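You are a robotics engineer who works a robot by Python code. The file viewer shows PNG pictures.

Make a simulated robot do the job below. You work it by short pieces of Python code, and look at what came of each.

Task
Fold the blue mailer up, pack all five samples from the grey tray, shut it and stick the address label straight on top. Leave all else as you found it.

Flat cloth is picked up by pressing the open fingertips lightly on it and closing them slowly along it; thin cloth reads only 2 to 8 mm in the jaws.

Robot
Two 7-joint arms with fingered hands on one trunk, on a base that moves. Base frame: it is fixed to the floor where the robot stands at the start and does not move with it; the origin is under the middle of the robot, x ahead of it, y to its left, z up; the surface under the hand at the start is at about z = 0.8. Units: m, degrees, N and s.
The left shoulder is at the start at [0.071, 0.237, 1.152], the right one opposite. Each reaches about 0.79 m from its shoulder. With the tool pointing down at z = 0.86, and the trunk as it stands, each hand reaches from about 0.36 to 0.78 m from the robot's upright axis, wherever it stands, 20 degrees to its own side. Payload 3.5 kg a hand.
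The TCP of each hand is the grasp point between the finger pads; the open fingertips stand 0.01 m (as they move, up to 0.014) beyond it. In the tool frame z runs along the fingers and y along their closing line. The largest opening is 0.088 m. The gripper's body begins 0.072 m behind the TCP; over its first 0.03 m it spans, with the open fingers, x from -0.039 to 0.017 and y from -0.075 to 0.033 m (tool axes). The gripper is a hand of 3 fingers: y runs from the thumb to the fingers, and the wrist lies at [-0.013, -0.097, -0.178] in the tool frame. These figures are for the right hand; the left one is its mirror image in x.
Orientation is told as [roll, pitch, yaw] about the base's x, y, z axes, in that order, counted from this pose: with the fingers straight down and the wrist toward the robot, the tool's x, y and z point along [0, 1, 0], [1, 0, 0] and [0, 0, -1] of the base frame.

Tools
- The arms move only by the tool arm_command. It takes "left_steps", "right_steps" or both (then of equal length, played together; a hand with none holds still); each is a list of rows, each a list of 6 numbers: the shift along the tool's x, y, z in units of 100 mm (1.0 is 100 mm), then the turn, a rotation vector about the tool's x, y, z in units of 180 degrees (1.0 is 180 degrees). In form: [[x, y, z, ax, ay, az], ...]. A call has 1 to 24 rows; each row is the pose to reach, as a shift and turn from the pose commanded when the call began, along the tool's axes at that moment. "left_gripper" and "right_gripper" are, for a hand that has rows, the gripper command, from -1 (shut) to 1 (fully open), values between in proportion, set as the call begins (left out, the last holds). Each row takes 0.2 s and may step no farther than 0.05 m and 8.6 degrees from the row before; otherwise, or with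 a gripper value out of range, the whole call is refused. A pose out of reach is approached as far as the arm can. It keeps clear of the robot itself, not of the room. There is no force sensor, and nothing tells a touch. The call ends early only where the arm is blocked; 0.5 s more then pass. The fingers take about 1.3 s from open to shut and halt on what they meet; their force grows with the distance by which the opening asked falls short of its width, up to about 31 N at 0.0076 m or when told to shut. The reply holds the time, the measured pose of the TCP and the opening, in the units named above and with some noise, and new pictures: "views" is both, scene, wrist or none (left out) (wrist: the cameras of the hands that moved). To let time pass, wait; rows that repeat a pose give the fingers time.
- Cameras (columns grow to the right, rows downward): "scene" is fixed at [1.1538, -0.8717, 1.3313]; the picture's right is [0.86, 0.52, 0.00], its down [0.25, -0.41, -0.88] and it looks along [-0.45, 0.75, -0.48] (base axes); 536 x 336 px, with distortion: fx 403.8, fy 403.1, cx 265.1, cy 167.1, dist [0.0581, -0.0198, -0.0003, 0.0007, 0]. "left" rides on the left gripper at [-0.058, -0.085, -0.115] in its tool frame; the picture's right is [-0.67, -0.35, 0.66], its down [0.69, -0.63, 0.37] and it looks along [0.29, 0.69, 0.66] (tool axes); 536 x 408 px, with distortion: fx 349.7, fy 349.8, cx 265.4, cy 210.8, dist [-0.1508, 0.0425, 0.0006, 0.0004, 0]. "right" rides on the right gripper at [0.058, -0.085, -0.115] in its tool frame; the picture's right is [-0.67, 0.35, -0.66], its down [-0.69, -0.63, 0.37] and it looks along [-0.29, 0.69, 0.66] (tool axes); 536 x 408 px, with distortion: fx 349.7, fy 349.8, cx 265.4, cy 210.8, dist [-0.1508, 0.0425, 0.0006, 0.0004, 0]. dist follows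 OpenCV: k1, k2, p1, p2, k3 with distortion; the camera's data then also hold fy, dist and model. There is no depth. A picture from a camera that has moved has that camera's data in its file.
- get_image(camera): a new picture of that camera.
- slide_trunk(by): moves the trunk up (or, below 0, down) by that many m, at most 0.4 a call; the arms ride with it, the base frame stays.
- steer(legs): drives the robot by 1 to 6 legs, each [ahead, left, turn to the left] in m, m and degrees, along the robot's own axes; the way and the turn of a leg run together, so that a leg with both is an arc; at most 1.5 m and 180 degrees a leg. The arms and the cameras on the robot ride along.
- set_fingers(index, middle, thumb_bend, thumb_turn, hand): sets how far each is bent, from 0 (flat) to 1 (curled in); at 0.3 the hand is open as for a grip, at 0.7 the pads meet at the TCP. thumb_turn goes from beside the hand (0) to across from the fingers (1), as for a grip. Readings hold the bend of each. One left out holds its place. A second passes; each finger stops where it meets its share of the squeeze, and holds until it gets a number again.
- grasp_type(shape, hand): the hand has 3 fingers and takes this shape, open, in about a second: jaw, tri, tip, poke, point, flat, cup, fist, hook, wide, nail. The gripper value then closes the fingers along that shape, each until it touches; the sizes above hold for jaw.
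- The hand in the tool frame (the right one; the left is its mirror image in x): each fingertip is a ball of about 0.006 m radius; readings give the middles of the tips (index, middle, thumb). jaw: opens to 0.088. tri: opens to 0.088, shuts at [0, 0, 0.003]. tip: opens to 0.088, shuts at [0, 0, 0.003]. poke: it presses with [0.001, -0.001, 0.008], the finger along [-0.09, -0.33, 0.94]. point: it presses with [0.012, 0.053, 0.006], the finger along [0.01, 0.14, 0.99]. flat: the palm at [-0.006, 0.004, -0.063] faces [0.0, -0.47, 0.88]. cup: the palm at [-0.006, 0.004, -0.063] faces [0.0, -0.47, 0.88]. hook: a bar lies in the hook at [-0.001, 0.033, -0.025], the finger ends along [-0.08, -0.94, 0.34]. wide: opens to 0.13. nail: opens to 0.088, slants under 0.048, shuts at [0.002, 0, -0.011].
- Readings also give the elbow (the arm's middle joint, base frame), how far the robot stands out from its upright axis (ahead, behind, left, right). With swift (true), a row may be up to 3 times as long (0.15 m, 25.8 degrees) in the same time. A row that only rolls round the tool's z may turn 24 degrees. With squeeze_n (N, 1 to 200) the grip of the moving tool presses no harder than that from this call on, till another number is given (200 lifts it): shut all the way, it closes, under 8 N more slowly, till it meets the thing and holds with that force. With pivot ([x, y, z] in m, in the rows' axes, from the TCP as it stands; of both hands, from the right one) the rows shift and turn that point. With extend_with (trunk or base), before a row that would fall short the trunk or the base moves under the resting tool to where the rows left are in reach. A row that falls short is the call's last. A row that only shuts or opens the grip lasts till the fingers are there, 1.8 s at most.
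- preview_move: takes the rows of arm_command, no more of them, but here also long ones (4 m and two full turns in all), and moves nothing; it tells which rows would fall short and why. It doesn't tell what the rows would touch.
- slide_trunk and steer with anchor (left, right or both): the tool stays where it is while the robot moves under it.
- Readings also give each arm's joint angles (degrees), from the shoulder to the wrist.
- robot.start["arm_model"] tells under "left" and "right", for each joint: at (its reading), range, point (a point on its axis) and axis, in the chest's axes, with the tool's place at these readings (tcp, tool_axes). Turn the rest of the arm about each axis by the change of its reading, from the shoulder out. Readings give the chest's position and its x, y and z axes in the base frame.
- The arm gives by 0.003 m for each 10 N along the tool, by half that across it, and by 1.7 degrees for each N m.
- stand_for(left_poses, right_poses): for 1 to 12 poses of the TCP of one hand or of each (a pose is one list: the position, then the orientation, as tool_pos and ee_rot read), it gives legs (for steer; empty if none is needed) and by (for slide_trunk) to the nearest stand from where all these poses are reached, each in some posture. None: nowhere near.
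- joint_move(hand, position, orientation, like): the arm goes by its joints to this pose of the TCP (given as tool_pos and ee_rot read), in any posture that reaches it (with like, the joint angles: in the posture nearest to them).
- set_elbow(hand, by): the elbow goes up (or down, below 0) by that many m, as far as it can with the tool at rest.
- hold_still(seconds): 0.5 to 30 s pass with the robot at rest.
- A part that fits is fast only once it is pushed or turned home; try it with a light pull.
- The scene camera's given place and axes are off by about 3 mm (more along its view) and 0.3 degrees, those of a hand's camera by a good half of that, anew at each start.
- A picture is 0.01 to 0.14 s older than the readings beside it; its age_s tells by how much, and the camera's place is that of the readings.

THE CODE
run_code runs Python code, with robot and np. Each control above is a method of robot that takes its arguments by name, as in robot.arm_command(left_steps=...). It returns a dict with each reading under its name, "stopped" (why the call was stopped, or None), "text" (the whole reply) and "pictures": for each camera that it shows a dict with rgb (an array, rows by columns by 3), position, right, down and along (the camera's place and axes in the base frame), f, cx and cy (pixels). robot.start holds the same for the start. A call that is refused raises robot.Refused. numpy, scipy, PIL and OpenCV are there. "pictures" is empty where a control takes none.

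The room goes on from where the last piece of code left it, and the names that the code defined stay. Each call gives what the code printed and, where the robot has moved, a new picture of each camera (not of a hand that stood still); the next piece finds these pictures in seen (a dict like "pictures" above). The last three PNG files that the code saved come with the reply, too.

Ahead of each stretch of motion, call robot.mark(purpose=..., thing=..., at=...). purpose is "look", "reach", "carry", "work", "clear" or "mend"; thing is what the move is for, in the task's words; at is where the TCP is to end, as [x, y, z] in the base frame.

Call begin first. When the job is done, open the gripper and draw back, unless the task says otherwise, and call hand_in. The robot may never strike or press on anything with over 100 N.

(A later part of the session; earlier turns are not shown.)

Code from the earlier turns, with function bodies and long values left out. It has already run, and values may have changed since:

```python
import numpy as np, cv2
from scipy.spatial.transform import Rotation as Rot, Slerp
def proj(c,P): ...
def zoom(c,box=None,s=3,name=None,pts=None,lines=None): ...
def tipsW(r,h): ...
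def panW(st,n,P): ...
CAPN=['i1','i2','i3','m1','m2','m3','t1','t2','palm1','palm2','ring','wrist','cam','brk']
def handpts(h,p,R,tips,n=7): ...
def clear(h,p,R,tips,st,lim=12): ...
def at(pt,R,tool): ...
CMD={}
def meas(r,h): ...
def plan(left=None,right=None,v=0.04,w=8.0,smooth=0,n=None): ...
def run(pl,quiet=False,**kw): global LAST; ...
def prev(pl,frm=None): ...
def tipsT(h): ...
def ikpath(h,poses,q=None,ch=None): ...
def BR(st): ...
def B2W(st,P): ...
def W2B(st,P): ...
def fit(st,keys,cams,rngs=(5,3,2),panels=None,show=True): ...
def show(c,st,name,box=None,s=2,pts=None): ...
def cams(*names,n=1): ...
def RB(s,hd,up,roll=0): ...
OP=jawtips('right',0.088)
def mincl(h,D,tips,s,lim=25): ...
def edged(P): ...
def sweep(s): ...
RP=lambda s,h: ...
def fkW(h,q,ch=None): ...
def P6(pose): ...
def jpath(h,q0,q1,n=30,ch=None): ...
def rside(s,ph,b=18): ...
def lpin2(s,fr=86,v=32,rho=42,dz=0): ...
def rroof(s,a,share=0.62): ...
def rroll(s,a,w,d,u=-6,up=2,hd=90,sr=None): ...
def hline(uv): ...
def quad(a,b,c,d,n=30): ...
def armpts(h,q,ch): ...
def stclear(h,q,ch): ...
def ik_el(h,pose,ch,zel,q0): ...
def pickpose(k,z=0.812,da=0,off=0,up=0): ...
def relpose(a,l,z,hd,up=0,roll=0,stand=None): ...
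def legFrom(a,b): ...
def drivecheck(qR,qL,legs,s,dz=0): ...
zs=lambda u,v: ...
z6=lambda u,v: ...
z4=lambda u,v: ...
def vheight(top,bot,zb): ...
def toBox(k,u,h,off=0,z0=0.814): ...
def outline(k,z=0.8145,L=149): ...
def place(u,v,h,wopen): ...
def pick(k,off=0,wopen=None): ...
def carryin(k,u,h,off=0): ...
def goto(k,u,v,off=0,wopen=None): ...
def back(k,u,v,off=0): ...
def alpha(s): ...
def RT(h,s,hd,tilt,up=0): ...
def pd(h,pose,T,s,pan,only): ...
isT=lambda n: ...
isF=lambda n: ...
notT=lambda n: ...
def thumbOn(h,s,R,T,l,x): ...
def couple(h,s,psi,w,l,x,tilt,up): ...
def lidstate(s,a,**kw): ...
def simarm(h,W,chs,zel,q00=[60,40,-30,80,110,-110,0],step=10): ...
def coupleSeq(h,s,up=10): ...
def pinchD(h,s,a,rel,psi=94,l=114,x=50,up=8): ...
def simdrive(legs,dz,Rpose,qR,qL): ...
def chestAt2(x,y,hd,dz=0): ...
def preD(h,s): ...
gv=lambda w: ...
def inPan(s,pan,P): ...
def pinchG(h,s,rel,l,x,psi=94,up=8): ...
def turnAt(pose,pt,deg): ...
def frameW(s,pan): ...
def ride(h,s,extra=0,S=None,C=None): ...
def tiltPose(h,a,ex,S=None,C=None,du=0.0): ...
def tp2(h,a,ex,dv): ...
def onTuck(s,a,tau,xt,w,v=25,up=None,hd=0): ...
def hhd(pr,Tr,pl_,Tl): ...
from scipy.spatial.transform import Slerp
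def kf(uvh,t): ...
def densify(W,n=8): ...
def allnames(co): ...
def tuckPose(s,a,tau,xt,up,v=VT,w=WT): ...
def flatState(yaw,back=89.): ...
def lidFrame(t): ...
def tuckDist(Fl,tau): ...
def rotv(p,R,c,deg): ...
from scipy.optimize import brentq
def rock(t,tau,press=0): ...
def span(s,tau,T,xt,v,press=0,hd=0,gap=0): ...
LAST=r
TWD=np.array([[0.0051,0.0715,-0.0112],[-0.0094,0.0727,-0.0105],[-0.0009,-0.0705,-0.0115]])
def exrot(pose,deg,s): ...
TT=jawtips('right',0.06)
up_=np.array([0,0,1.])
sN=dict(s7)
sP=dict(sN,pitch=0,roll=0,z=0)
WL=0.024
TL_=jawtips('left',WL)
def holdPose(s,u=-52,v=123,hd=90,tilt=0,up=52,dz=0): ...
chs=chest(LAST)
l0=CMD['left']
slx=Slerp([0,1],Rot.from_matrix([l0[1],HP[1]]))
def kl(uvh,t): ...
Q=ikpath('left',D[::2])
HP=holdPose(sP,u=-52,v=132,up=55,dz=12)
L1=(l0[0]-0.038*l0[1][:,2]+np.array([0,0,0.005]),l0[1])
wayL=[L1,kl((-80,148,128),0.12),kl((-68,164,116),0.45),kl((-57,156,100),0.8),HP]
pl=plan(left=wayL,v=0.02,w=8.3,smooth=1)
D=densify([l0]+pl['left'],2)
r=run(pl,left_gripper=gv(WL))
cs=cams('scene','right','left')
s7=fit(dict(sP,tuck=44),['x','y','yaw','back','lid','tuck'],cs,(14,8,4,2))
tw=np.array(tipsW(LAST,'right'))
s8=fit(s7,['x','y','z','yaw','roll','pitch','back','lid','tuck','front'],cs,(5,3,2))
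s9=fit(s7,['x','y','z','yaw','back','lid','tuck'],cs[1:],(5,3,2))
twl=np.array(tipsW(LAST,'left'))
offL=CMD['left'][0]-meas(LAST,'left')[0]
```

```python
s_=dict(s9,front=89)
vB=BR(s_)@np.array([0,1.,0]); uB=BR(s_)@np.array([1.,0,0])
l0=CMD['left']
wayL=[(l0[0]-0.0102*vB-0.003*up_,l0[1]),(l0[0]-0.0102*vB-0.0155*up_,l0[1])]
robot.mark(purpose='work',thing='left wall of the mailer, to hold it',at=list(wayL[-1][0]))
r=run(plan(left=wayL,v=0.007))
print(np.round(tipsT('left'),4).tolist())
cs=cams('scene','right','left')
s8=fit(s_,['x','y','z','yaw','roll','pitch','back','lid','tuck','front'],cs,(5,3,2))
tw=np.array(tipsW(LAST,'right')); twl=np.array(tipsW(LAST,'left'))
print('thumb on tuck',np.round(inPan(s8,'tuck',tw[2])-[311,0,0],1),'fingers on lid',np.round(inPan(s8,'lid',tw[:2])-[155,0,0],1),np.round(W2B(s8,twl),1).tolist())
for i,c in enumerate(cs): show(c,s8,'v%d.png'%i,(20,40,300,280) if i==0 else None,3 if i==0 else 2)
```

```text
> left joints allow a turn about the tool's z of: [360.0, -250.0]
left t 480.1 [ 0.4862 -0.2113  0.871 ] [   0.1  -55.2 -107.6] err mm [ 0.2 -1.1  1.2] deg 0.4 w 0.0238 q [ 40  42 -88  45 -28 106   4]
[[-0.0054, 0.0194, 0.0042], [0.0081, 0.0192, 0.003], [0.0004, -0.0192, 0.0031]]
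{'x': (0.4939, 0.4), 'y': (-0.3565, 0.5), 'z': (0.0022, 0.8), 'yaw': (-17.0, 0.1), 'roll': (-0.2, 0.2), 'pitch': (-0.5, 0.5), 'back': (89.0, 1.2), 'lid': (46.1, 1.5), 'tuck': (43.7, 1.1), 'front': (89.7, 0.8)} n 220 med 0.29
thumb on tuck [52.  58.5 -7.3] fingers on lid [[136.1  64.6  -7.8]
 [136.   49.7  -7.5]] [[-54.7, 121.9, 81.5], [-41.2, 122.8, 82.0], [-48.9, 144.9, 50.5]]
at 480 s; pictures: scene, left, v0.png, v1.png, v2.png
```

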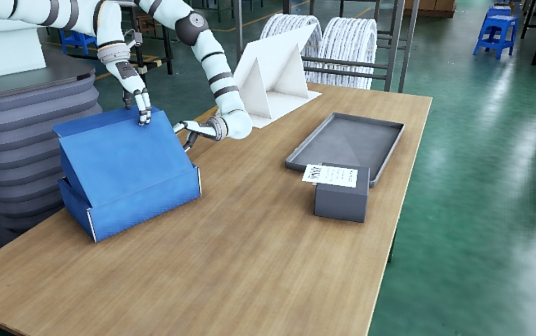

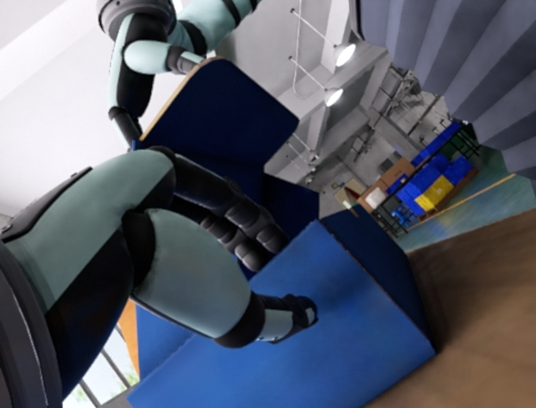

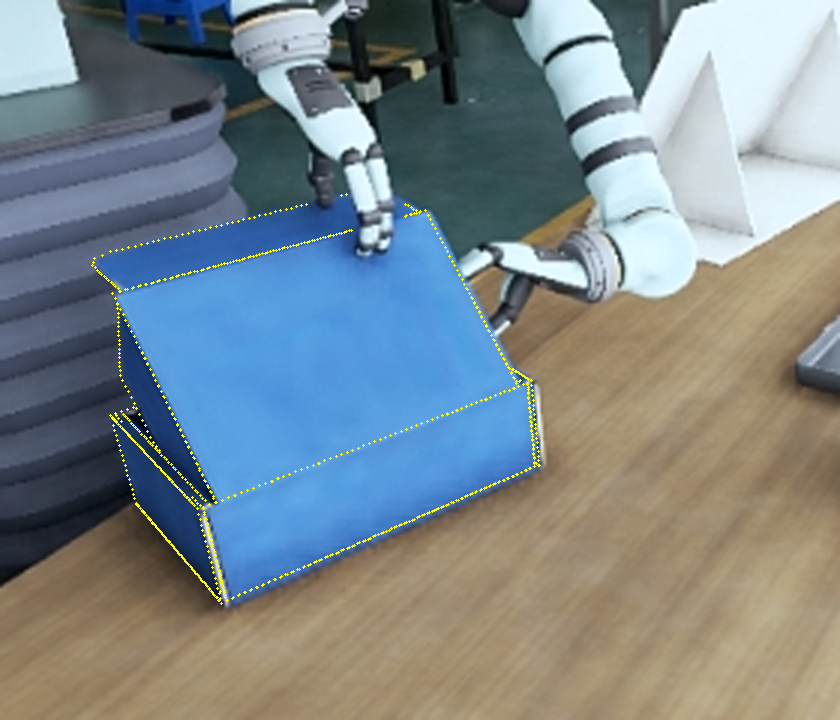

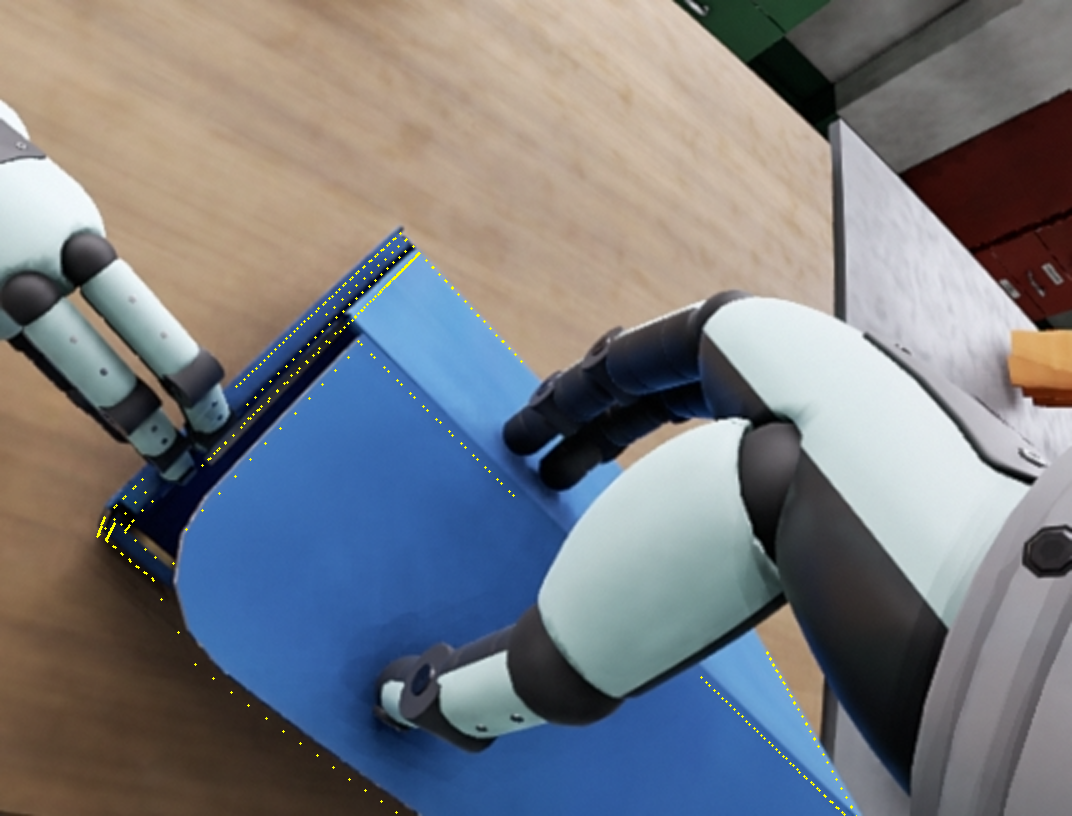

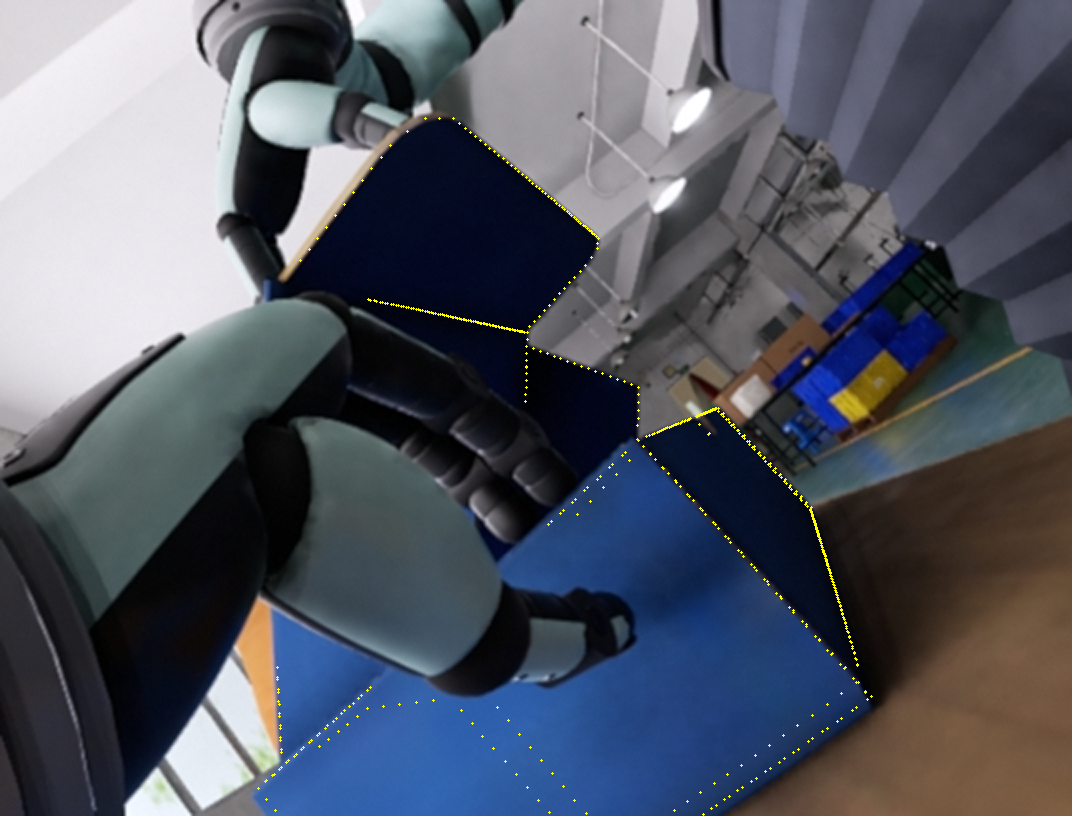

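```python
sE=fit(dict(s8,z=0,pitch=0,roll=0),['x','y','yaw','back','lid','tuck'],cs,(5,3,2))
TT=np.array([[0.0049,0.0355,0.0035],[-0.0093,0.036,0.003],[0.0005,-0.0385,0.0028]])
pm,Rm=meas(LAST,'right'); tw=pm+TT@Rm.T
print(alpha(sE),np.round(inPan(sE,'tuck',tw[2])-[311,0,0],1),np.round(inPan(sE,'lid',tw[:2])-[155,0,0],1).tolist(),np.round((CMD['right'][0]-pm)*1000,1))
OFFR=CMD['right'][0]-pm
def st3(a,tau,back=89.5): return dict(sE,back=back,lid=a+90-back,tuck=tau,dustL=90,dustR=90)
def span2(s,T,xt,v,press=0,hd=0.5):
    th=panW(s,'tuck',(311+xt,v,-7.5))
    f=lambda up:-pd('right',at(th,RB(s,hd,up),T[2]),T,s,'lid',isF)[0]-press if press<0 else max(inPan(s,'lid',at(th,RB(s,hd,up),T[2])[0]+T[:2]@RB(s,hd,up).T)[:,2])+7.5-press
    up=brentq(f,-30,60); return at(th,RB(s,hd,up),T[2]),up
E3=[]
for a,tau,xt in((45,58,52),(45.5,72,51),(47,85,50),(51,96,49),(56,105,48),(61,111,47),(66,113,45),(70,111,42)):
    s=st3(a,tau); pose,up=span2(s,TT,xt,58.5); E3.append((pose[0]+OFFR,pose[1]))
    tip=W2B(s,panW(s,'tuck',(381,0,0)))
    print(a,tau,round(up,1),np.round(inPan(s,'lid',pose[0]+TT[0]@pose[1].T)[0]-155),'tip',np.round(tip[[0,2]]),{k:(round(x[0],1),x[1]) for k,x in clear('right',*pose,TT,s,10).items()},hhd(pose,TT,CMD['left'],TL_))
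for q,e in ikpath('right',E3): print(np.round(q),round(e,4))
pl=plan(right=E3,v=0.007,w=4); print(len(pl['right']),prev(pl))
```

```text
{'x': (0.4935, 0.3), 'y': (-0.3561, 0.5), 'yaw': (-16.9, 0.1), 'back': (90.8, 0.5), 'lid': (43.5, 0.8), 'tuck': (44.4, 1.0)} n 216 med 0.56
44.33058418484464 [53.3 59.5 -6.5] [[136.5, 64.6, -7.4], [136.3, 50.4, -8.2]] [ 0.6 -0.5 -1.6]
45 58 -4.4 133.0 tip [-99. 171.] {'lid': (-0.0, 'i3'), 'tuck': (-0.8, 't2')} (85, 'i3', 'm1')
45.5 72 2.6 128.0 tip [-94. 153.] {'lid': (-0.0, 'i3'), 'tuck': (-0.8, 't2')} (84, 'i3', 'm1')
47 85 7.5 120.0 tip [-86. 136.] {'lid': (-0.0, 'i3'), 'tuck': (-0.8, 't2')} (79, 't2', 'i2')
51 96 12.0 111.0 tip [-80. 115.] {'lid': (0.0, 'i3'), 'tuck': (-0.8, 't2')} (69, 't2', 'i2')
56 105 15.5 102.0 tip [-72.  97.] {'lid': (-0.0, 'i3'), 'tuck': (-0.8, 't2')} (61, 't2', 'i2')
61 111 18.5 96.0 tip [-67.  82.] {'lid': (0.0, 'i3'), 'tuck': (-0.8, 't2')} (58, 't2', 'i2')
66 113 21.0 93.0 tip [-64.  69.] {'lid': (0.0, 'i3'), 'tuck': (-0.8, 't2')} (57, 't2', 'i3')
70 111 22.4 93.0 tip [-66.  59.] {'front': (4.2, 't2'), 'lid': (-0.0, 'i3'), 'tuck': (-0.8, 't2')} (56, 't2', 'i3')
[  87.    6.  -95.   94.   81. -101.  150.] 0.0001
[  84.    4.  -97.   95.   76. -108.  156.] 0.0002
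[  75.    3.  -93.   94.   68. -118.  157.] 0.0002
[  69.    1.  -93.   92.   61. -121.  157.] 0.0002
[  64.   -0.  -94.   89.   53. -123.  156.] 0.0001
[  60.   -1.  -94.   87.   46. -123.  154.] 0.0001
[  56.   -2.  -94.   85.   40. -123.  153.] 0.0001
[  53.   -3.  -94.   83.   35. -122.  151.] 0.0001
15 every row is in reach
right fingertips at the last pose, as now bent (base frame): [[0.508, -0.295, 0.917], [0.504, -0.308, 0.917], [0.441, -0.28, 0.89]]
at 480 s; pictures: scene
```

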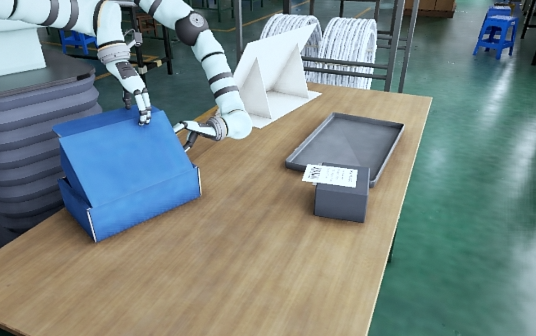

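```python
robot.mark(purpose='work',thing='tuck flap of the mailer lid',at=list(E3[3][0]))
pl=plan(right=E3[:4],v=0.006,w=3.5)
l0=CMD['left']; l1=(l0[0]-0.004*up_,l0[1])
pl['left']=[l1]*len(pl['right'])
print(len(pl['right']))
r=run(pl)
print(np.round(tipsT('left'),4).tolist(),np.round(tipsT('right'),4).tolist())
cs=cams('scene','right','left')
s8=fit(st3(51,96),['x','y','yaw','back','lid','tuck'],cs,(10,6,3,2))
tw=np.array(tipsW(LAST,'right')); twl=np.array(tipsW(LAST,'left'))
print(alpha(s8),'thumb on tuck',np.round(inPan(s8,'tuck',tw[2])-[311,0,0],1),'fingers on lid',np.round(inPan(s8,'lid',tw[:2])-[155,0,0],1),np.round(W2B(s8,twl),1).tolist())
for i,c in enumerate(cs): show(c,s8,'v%d.png'%i,(20,40,300,280) if i==0 else None,3 if i==0 else 2)
```

```text
10
  > left joints allow a turn about the tool's z of: [360.0, -250.0]
  > right joints allow a turn about the tool's z of: [30.0, -160.0]
right t 482.6 [ 0.4718 -0.2887  0.9502] [  0.  -11.5 -16.2] err mm [-3.5  1.1  2.1] deg 0.5 w 0.0362 q [  82   -1 -102   93   70 -114  165]
left t 482.6 [ 0.4848 -0.2129  0.8716] [   0.4  -55.6 -108.1] err mm [-1.2 -2.7  5.8] deg 0.6 w 0.0237 q [ 40  40 -88  43 -28 108   3]
[[-0.0055, 0.0186, 0.0026], [0.0102, 0.0178, 0.0025], [0.0004, -0.0192, 0.0031]] [[0.0049, 0.0204, 0.0038], [-0.009, 0.0211, 0.0027], [0.0004, -0.0305, 0.0037]]
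{'x': (0.4941, 0.4), 'y': (-0.3536, 0.5), 'yaw': (-16.7, 0.2), 'back': (85.0, 0.9), 'lid': (53.0, 1.2), 'tuck': (94.6, 1.1)} n 151 med 0.65
48.01511667623859 thumb on tuck [56.4 55.9 -5.7] fingers on lid [[126.8  60.8  15.9]
 [127.2  46.9  14.6]] [[-55.1, 119.5, 83.7], [-39.3, 119.8, 83.1], [-48.6, 140.4, 52.2]]
at 483 s; pictures: scene, right, v0.png, v1.png, v2.png
```

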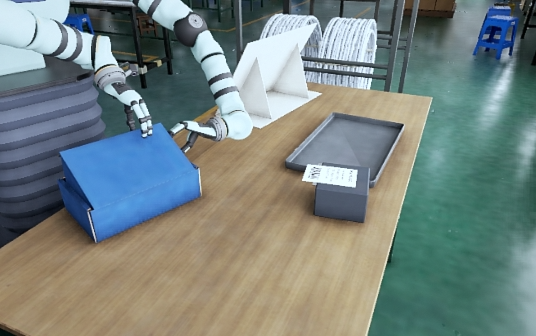

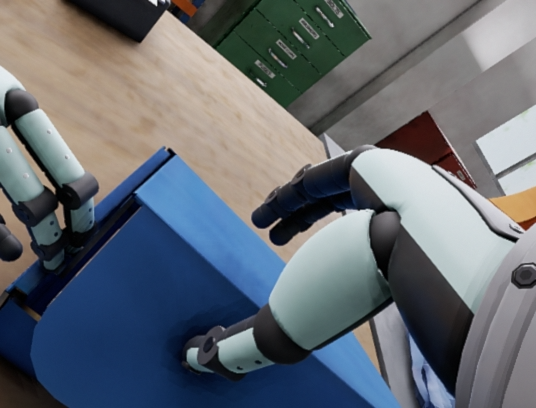

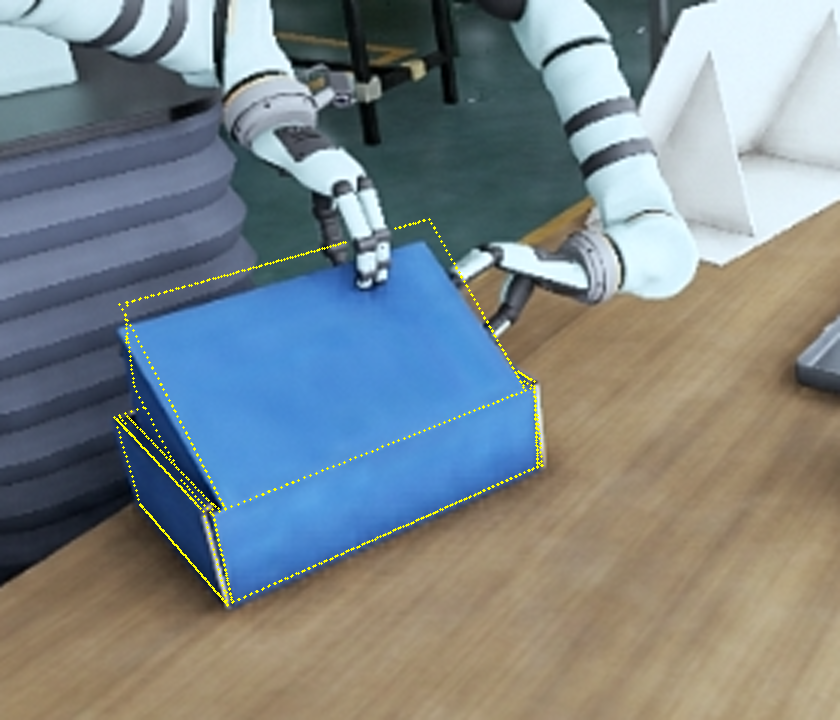

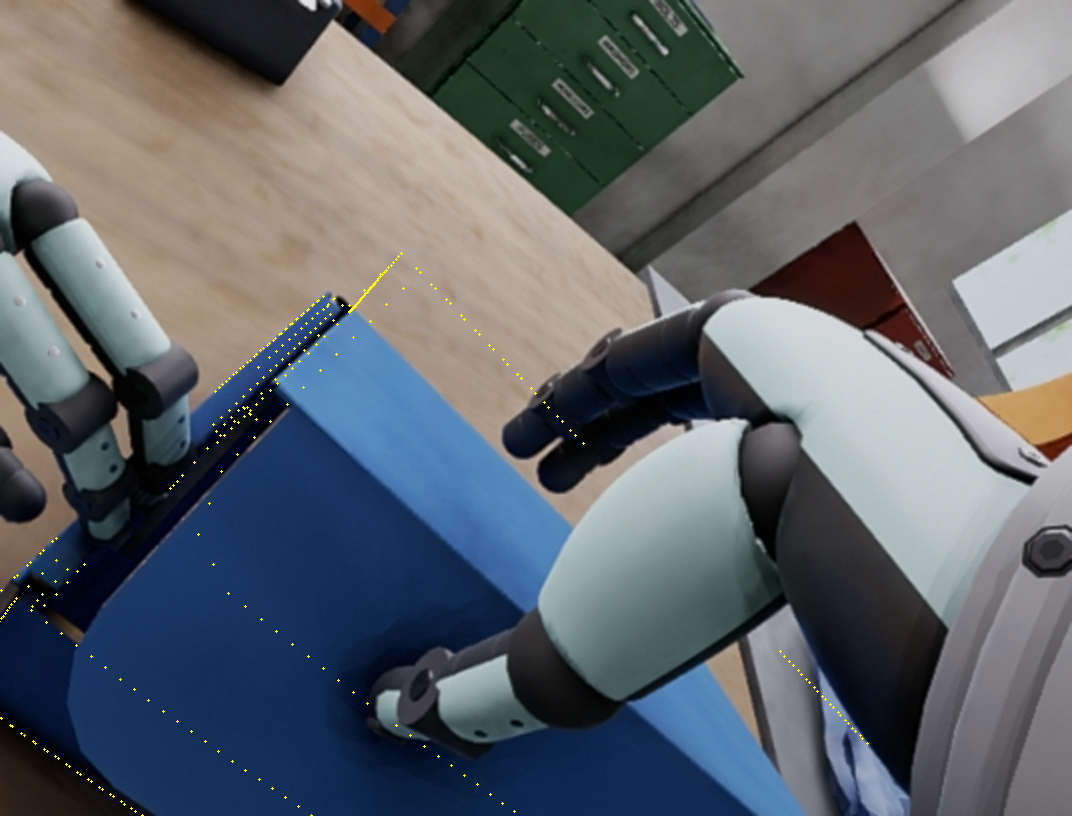

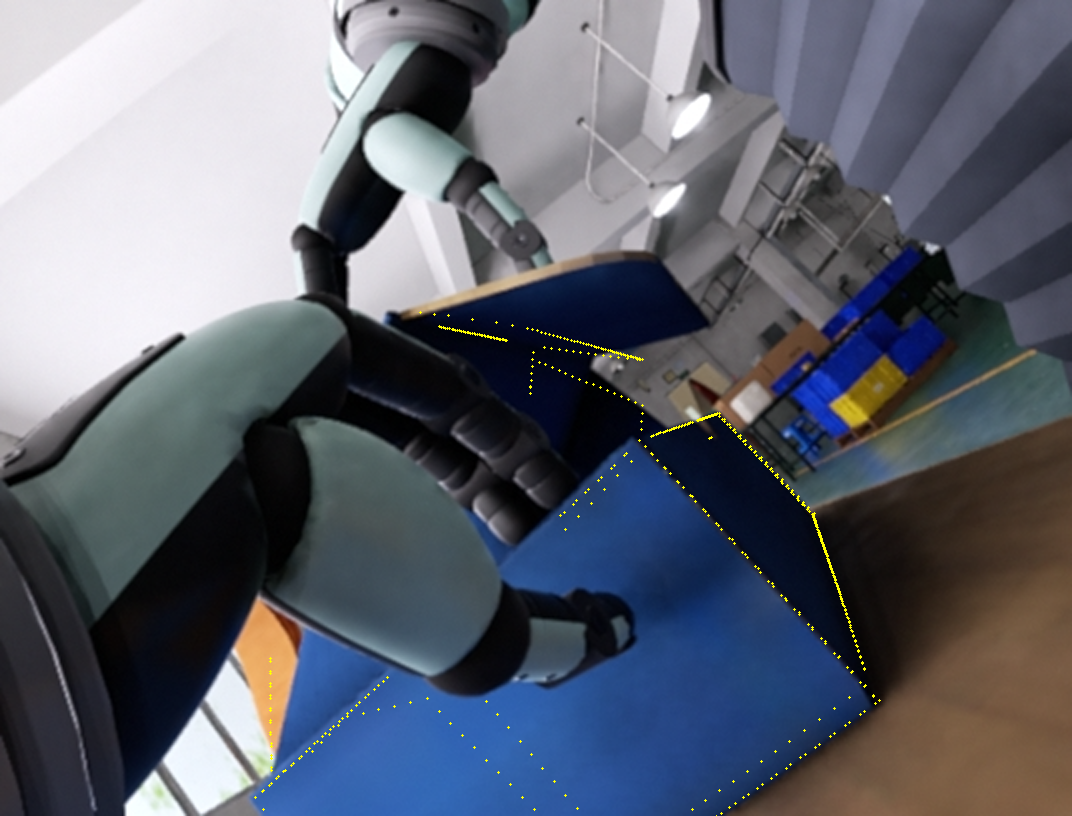

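```python
pm,Rm=meas(LAST,'right'); tw=pm+TT@Rm.T
res=[]
for a,tau in((60,48),(62,52),(58,55)):
    t_=fit(st3(a,tau),['x','y','yaw','back','lid','tuck'],cs,(10,6,3,2)); res.append(t_)
    print('  ',round(alpha(t_),1),'thumb on tuck',np.round(inPan(t_,'tuck',tw[2])-[311,0,0],1),'fingers on lid',np.round(inPan(t_,'lid',tw[:2])-[155,0,0],1).tolist())
s8=res[0]
for i,c in enumerate(cs): show(c,s8,'v%d.png'%i,(20,40,300,280) if i==0 else None,3 if i==0 else 2)
print(LAST['text'])
```

```text
{'x': (0.4934, 0.5), 'y': (-0.3542, 0.4), 'yaw': (-17.0, 0.2), 'back': (84.8, 1.0), 'lid': (64.5, 1.4), 'tuck': (53.1, 1.6)} n 141 med 0.38
   59.3 thumb on tuck [33.1 56.3  5. ] fingers on lid [[116.6, 61.7, -19.6], [116.4, 47.5, -20.5]]
{'x': (0.4938, 0.3), 'y': (-0.3562, 0.5), 'yaw': (-16.7, 0.1), 'back': (86.4, 0.9), 'lid': (62.8, 1.3), 'tuck': (55.1, 1.5)} n 168 med 0.39
   59.2 thumb on tuck [32.2 58.5  4.9] fingers on lid [[115.3, 63.5, -20.1], [115.1, 49.3, -20.8]]
{'x': (0.4934, 0.5), 'y': (-0.3544, 0.4), 'yaw': (-17.0, 0.2), 'back': (84.7, 0.9), 'lid': (65.0, 1.3), 'tuck': (53.5, 1.4)} n 160 med 0.34
   59.7 thumb on tuck [32.6 56.4  3.9] fingers on lid [[116.7, 61.9, -20.3], [116.5, 47.7, -21.1]]
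time: 482.6
left_tool_pos: [0.4848, -0.2129, 0.8716]
left_ee_rot: [0.4, -55.6, -108.1]
left_grip_width: 0.0237
left_shape: jaw
left_bend: [0.59, 0.59, 0.6, 1.0]
left_fingertips: [[-0.0055, 0.0186, 0.0026], [0.0102, 0.0178, 0.0025], [0.0004, -0.0192, 0.0031]]
left_joint angles: [39.7, 40.5, -88.2, 43.0, -28.3, 108.3, 2.8]
left_elbow: [0.3856, 0.0169, 1.1201]
right_tool_pos: [0.4718, -0.2887, 0.9502]
right_ee_rot: [0.0, -11.5, -16.2]
right_grip_width: 0.0362
right_shape: wide
right_bend: [0.58, 0.57, 0.51, 1.0]
right_fingertips: [[0.0049, 0.0204, 0.0038], [-0.009, 0.0211, 0.0027], [0.0004, -0.0305, 0.0037]]
right_joint angles: [82.1, -0.6, -102.3, 92.9, 70.0, -113.5, 164.7]
right_elbow: [0.3712, -0.5225, 1.2327]
left joints allow a turn about the tool's z of: [360.0, -250.0]
right joints allow a turn about the tool's z of: [30.0, -160.0]
trunk travel left (down, up): [-0.376, 0.079]
robot x, y, heading: [0.0983, -0.3295, -12.2]
stands out: [0.442, 0.262, 0.465, 0.311]
chest position: [0.0748, -0.3184, 1.3017]
chest axes: [[0.9778, -0.2087, -0.0178], [0.2087, 0.978, -0.0013], [0.0177, -0.0025, 0.9998]]
at 483 s; pictures: v0.png, v1.png, v2.png
```

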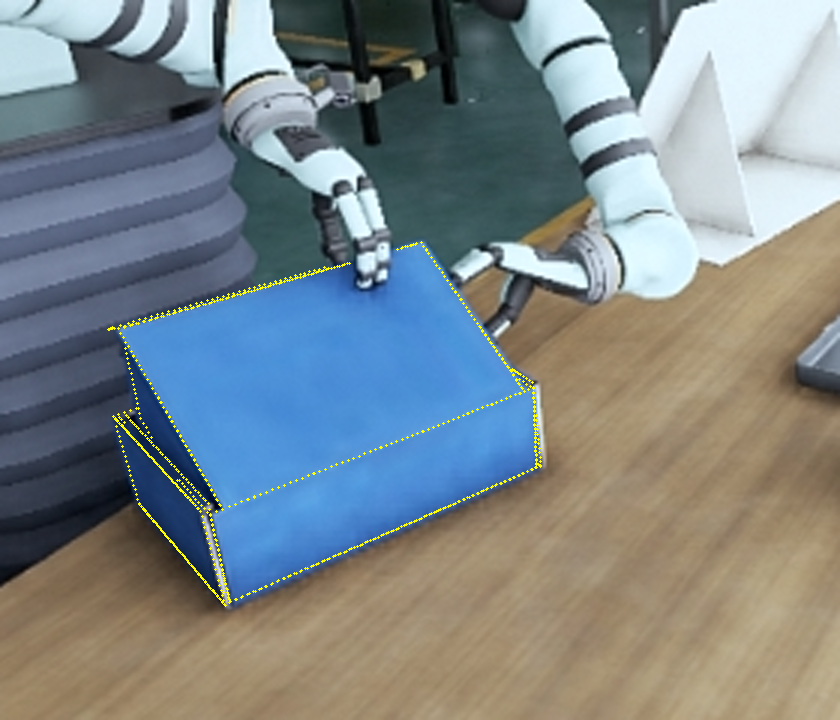

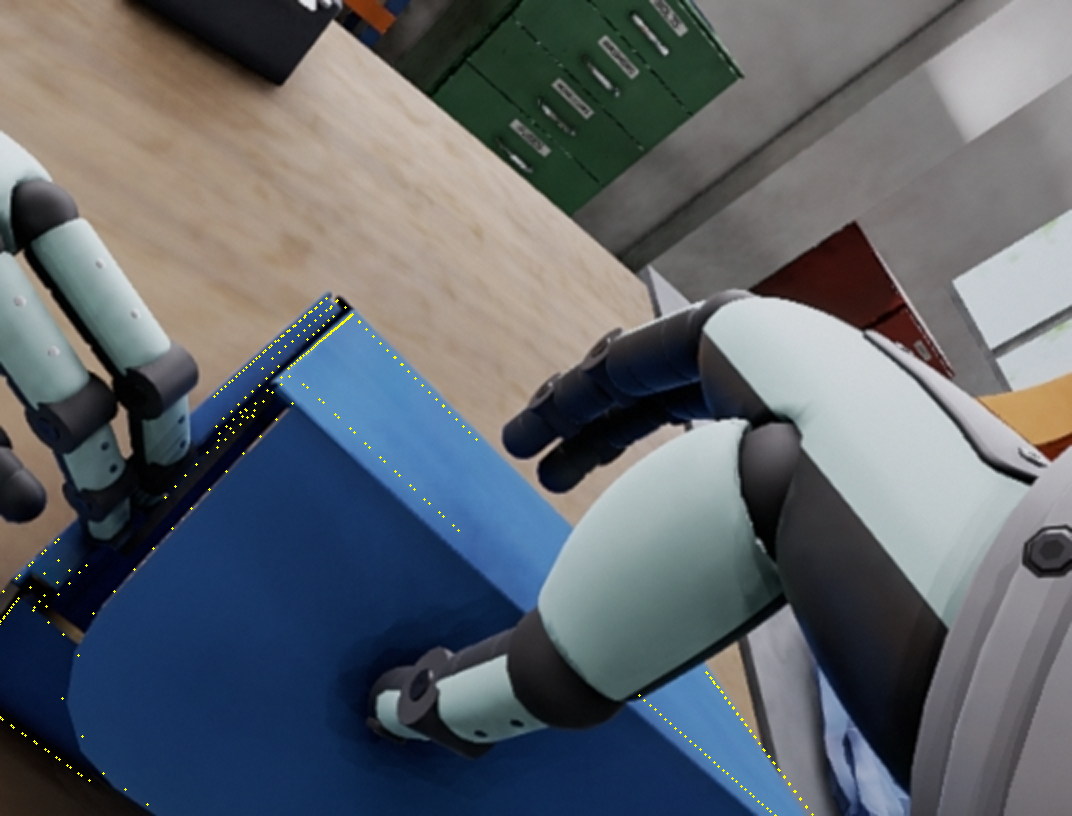

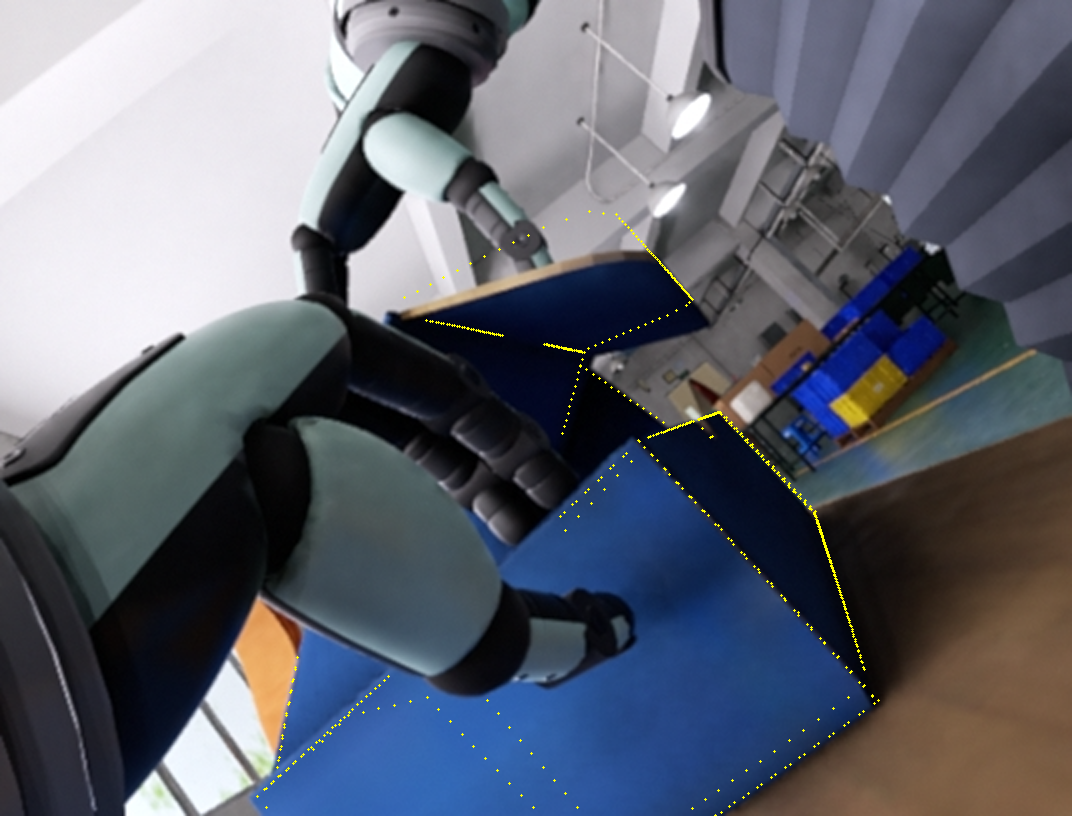

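```python
res=[]
for a,tau in((59.5,68),(59.5,73)):
    t_=fit(st3(a,tau,87),['x','y','yaw','back','lid','tuck'],cs,(6,4,2)); res.append(t_)
    print('  ',round(alpha(t_),1),'thumb on tuck',np.round(inPan(t_,'tuck',tw[2])-[311,0,0],1),'fingers on lid',np.round(inPan(t_,'lid',tw[:2])-[155,0,0],1).tolist(),np.round(W2B(t_,panW(t_,'tuck',(381,0,0)))))
s8=res[0]
for i,c in enumerate(cs): show(c,s8,'v%d.png'%i,(20,40,300,280) if i==0 else None,3 if i==0 else 2)
```

```text
{'x': (0.4938, 0.3), 'y': (-0.3566, 0.5), 'yaw': (-16.7, 0.1), 'back': (85.1, 0.5), 'lid': (67.2, 0.7), 'tuck': (58.7, 0.9)} n 158 med 0.35
   62.3 thumb on tuck [26.8 58.9 -4.1] fingers on lid [[115.7, 63.9, -25.5], [115.5, 49.7, -26.2]] [-113.   -0.  112.]
{'x': (0.4937, 0.3), 'y': (-0.3557, 0.5), 'yaw': (-16.8, 0.1), 'back': (84.9, 0.5), 'lid': (67.5, 0.7), 'tuck': (58.9, 0.9)} n 151 med 0.4
   62.4 thumb on tuck [26.6 57.9 -4.4] fingers on lid [[115.7, 63.1, -25.6], [115.5, 48.9, -26.4]] [-112.    0.  112.]
at 483 s; pictures: v0.png, v1.png, v2.png
```

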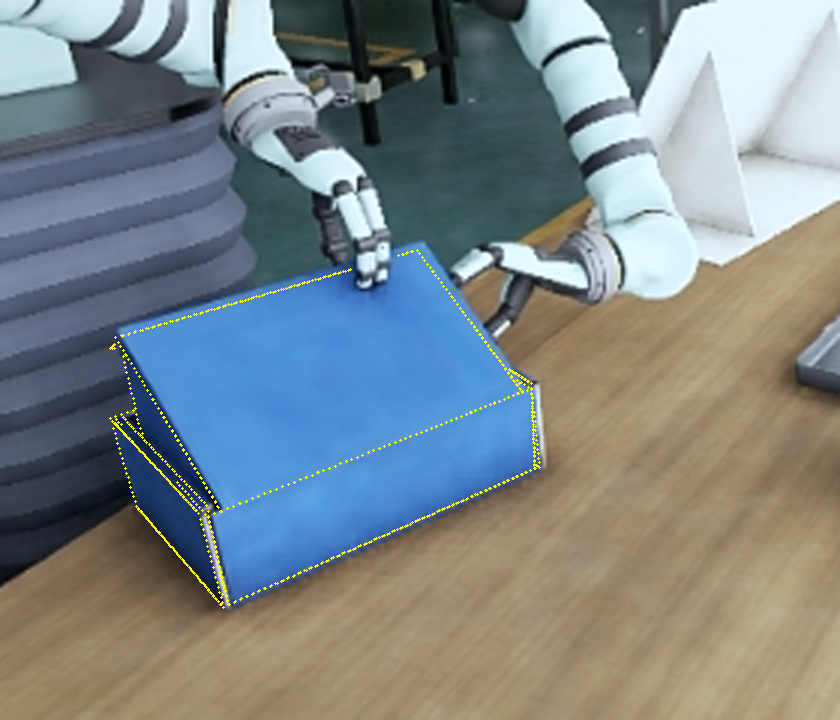

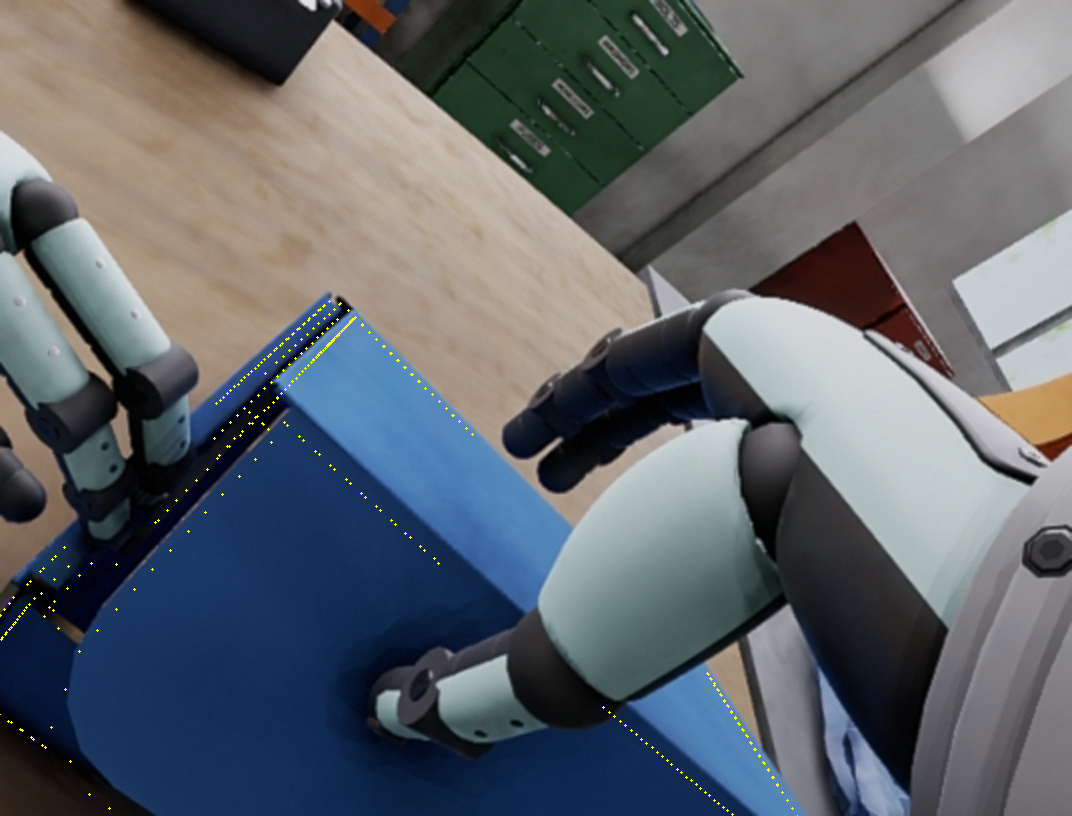

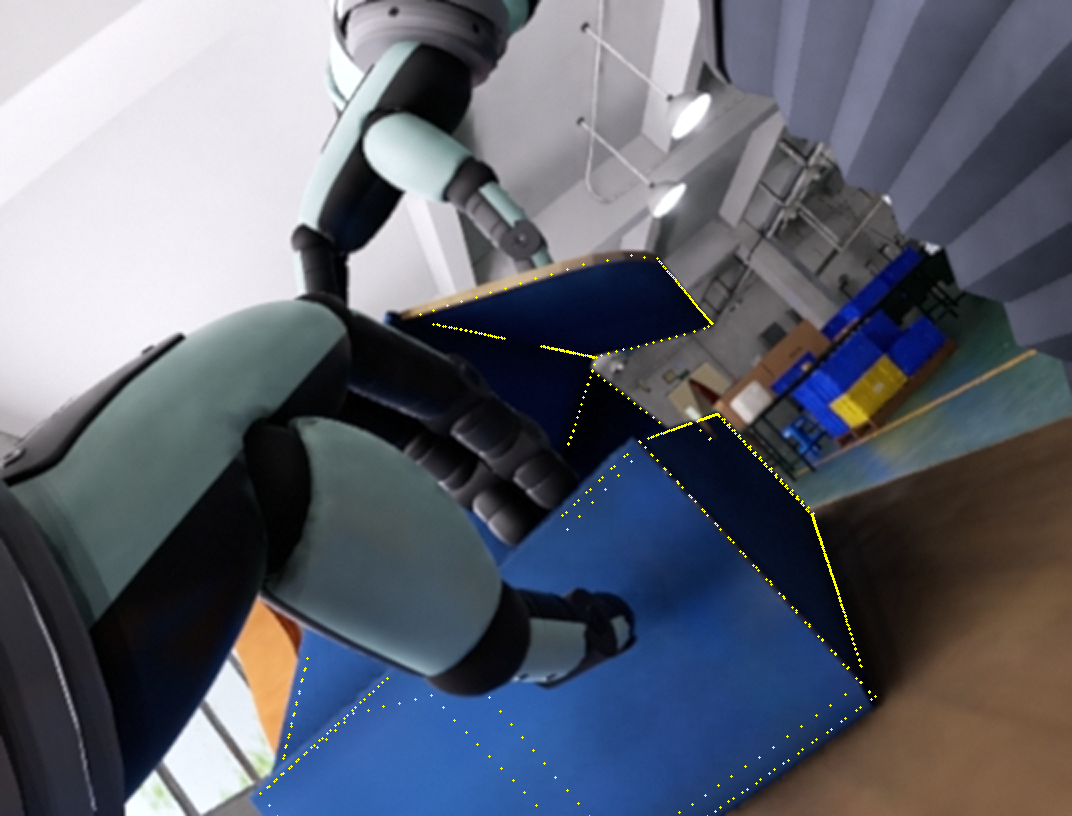

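```python
print(CAPN)
for w,T in ((0.06,TT),(0.088,OP),(0.128,TWD)):
    P,rad,nm=handpts('right',np.zeros(3),np.eye(3),np.array(T))
    for n_ in('t1','t2','palm1','palm2','i1','i2','i3'):
        idx=[i for i,x in enumerate(nm) if x==n_]
        if idx: print(w,n_,np.round(P[idx[0]]*1000),np.round(P[idx[-1]]*1000),round(rad[idx[0]]*1000,1),round(rad[idx[-1]]*1000,1))
P,rad,nm=handpts('right',pm,Rm,TT)
c3=cams('scene','right','left',n=4)
sel=[i for i,x in enumerate(nm) if x[0] in 'ti']
zoom(c3[2],(130,0,370,200),5,'z0.png',pts=P[sel])
# picture of the hand projected on the box's mid plane (v=58): true side view
def sideview(c,s,v,u0=-160,u1=100,h0=60,h1=300,k=4):
    U,H=np.meshgrid(np.linspace(u0,u1,(u1-u0)*k),np.linspace(h1,h0,(h1-h0)*k))
    W=B2W(s,np.c_[U.ravel(),np.full(U.size,v),H.ravel()]); px=proj(c,W).astype(np.float32)
    im=cv2.remap(np.ascontiguousarray(c['rgb']).astype(np.uint8),px[:,0].reshape(U.shape),px[:,1].reshape(U.shape),cv2.INTER_CUBIC)
    for u in range(u0,u1,20): cv2.line(im,((u-u0)*k,0),((u-u0)*k,im.shape[0]),(255,255,0) if u else (255,0,0),1)
    for h in range(h0,h1,20): cv2.line(im,(0,(h1-h)*k),(im.shape[1],(h1-h)*k),(255,255,0) if h%100 else (255,0,0),1)
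    return im
import cv2
from PIL import Image
Image.fromarray(sideview(c3[2],s8,58.5)).save('z1.png')
print(np.round(W2B(s8,pm+TT@Rm.T),1))
```

```text
['i1', 'i2', 'i3', 'm1', 'm2', 'm3', 't1', 't2', 'palm1', 'palm2', 'ring', 'wrist', 'cam', 'brk']
0.06 t1 [  8. -24. -79.] [  4. -31. -40.] 13.0 13.0
0.06 t2 [  4. -31. -40.] [  0. -38.   3.] 6.8 6.8
0.06 palm1 [   3.  -40. -105.] [  8.  18. -72.] 12.0 12.0
0.06 palm2 [ -22.  -40. -105.] [-10.  22. -73.] 12.0 12.0
0.06 i1 [ 10.  24. -68.] [  7.  44. -34.] 7.5 7.5
0.06 i2 [  7.  44. -34.] [ 6. 42. -9.] 7.0 7.0
0.06 i3 [ 6. 42. -9.] [ 5. 36.  4.] 6.0 6.0
0.088 t1 [  8. -24. -79.] [  4. -37. -40.] 13.0 13.0
0.088 t2 [  4. -37. -40.] [  0. -51.   3.] 6.8 6.8
0.088 palm1 [   3.  -40. -105.] [  8.  18. -72.] 12.0 12.0
0.088 palm2 [ -22.  -40. -105.] [-10.  22. -73.] 12.0 12.0
0.088 i1 [ 10.  24. -68.] [  7.  47. -36.] 7.5 7.5
0.088 i2 [  7.  47. -36.] [  6.  52. -11.] 7.0 7.0
0.088 i3 [  6.  52. -11.] [ 5. 50.  3.] 6.0 6.0
0.128 t1 [  8. -24. -79.] [  4. -46. -47.] 13.0 13.0
0.128 t2 [  4. -46. -47.] [ -1. -70. -12.] 6.8 6.8
0.128 palm1 [   3.  -40. -105.] [  8.  18. -72.] 12.0 12.0
0.128 palm2 [ -22.  -40. -105.] [-10.  22. -73.] 12.0 12.0
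0.128 i1 [ 10.  24. -68.] [  7.  57. -48.] 7.5 7.5
0.128 i2 [  7.  57. -48.] [  6.  70. -25.] 7.0 7.0
0.128 i3 [  6.  70. -25.] [  5.  72. -11.] 6.0 6.0
[[ -5.1  63.9 152. ]
 [ -4.6  49.7 152.6]
 [-77.7  58.9 138. ]]
at 483 s; pictures: z0.png, z1.png
```

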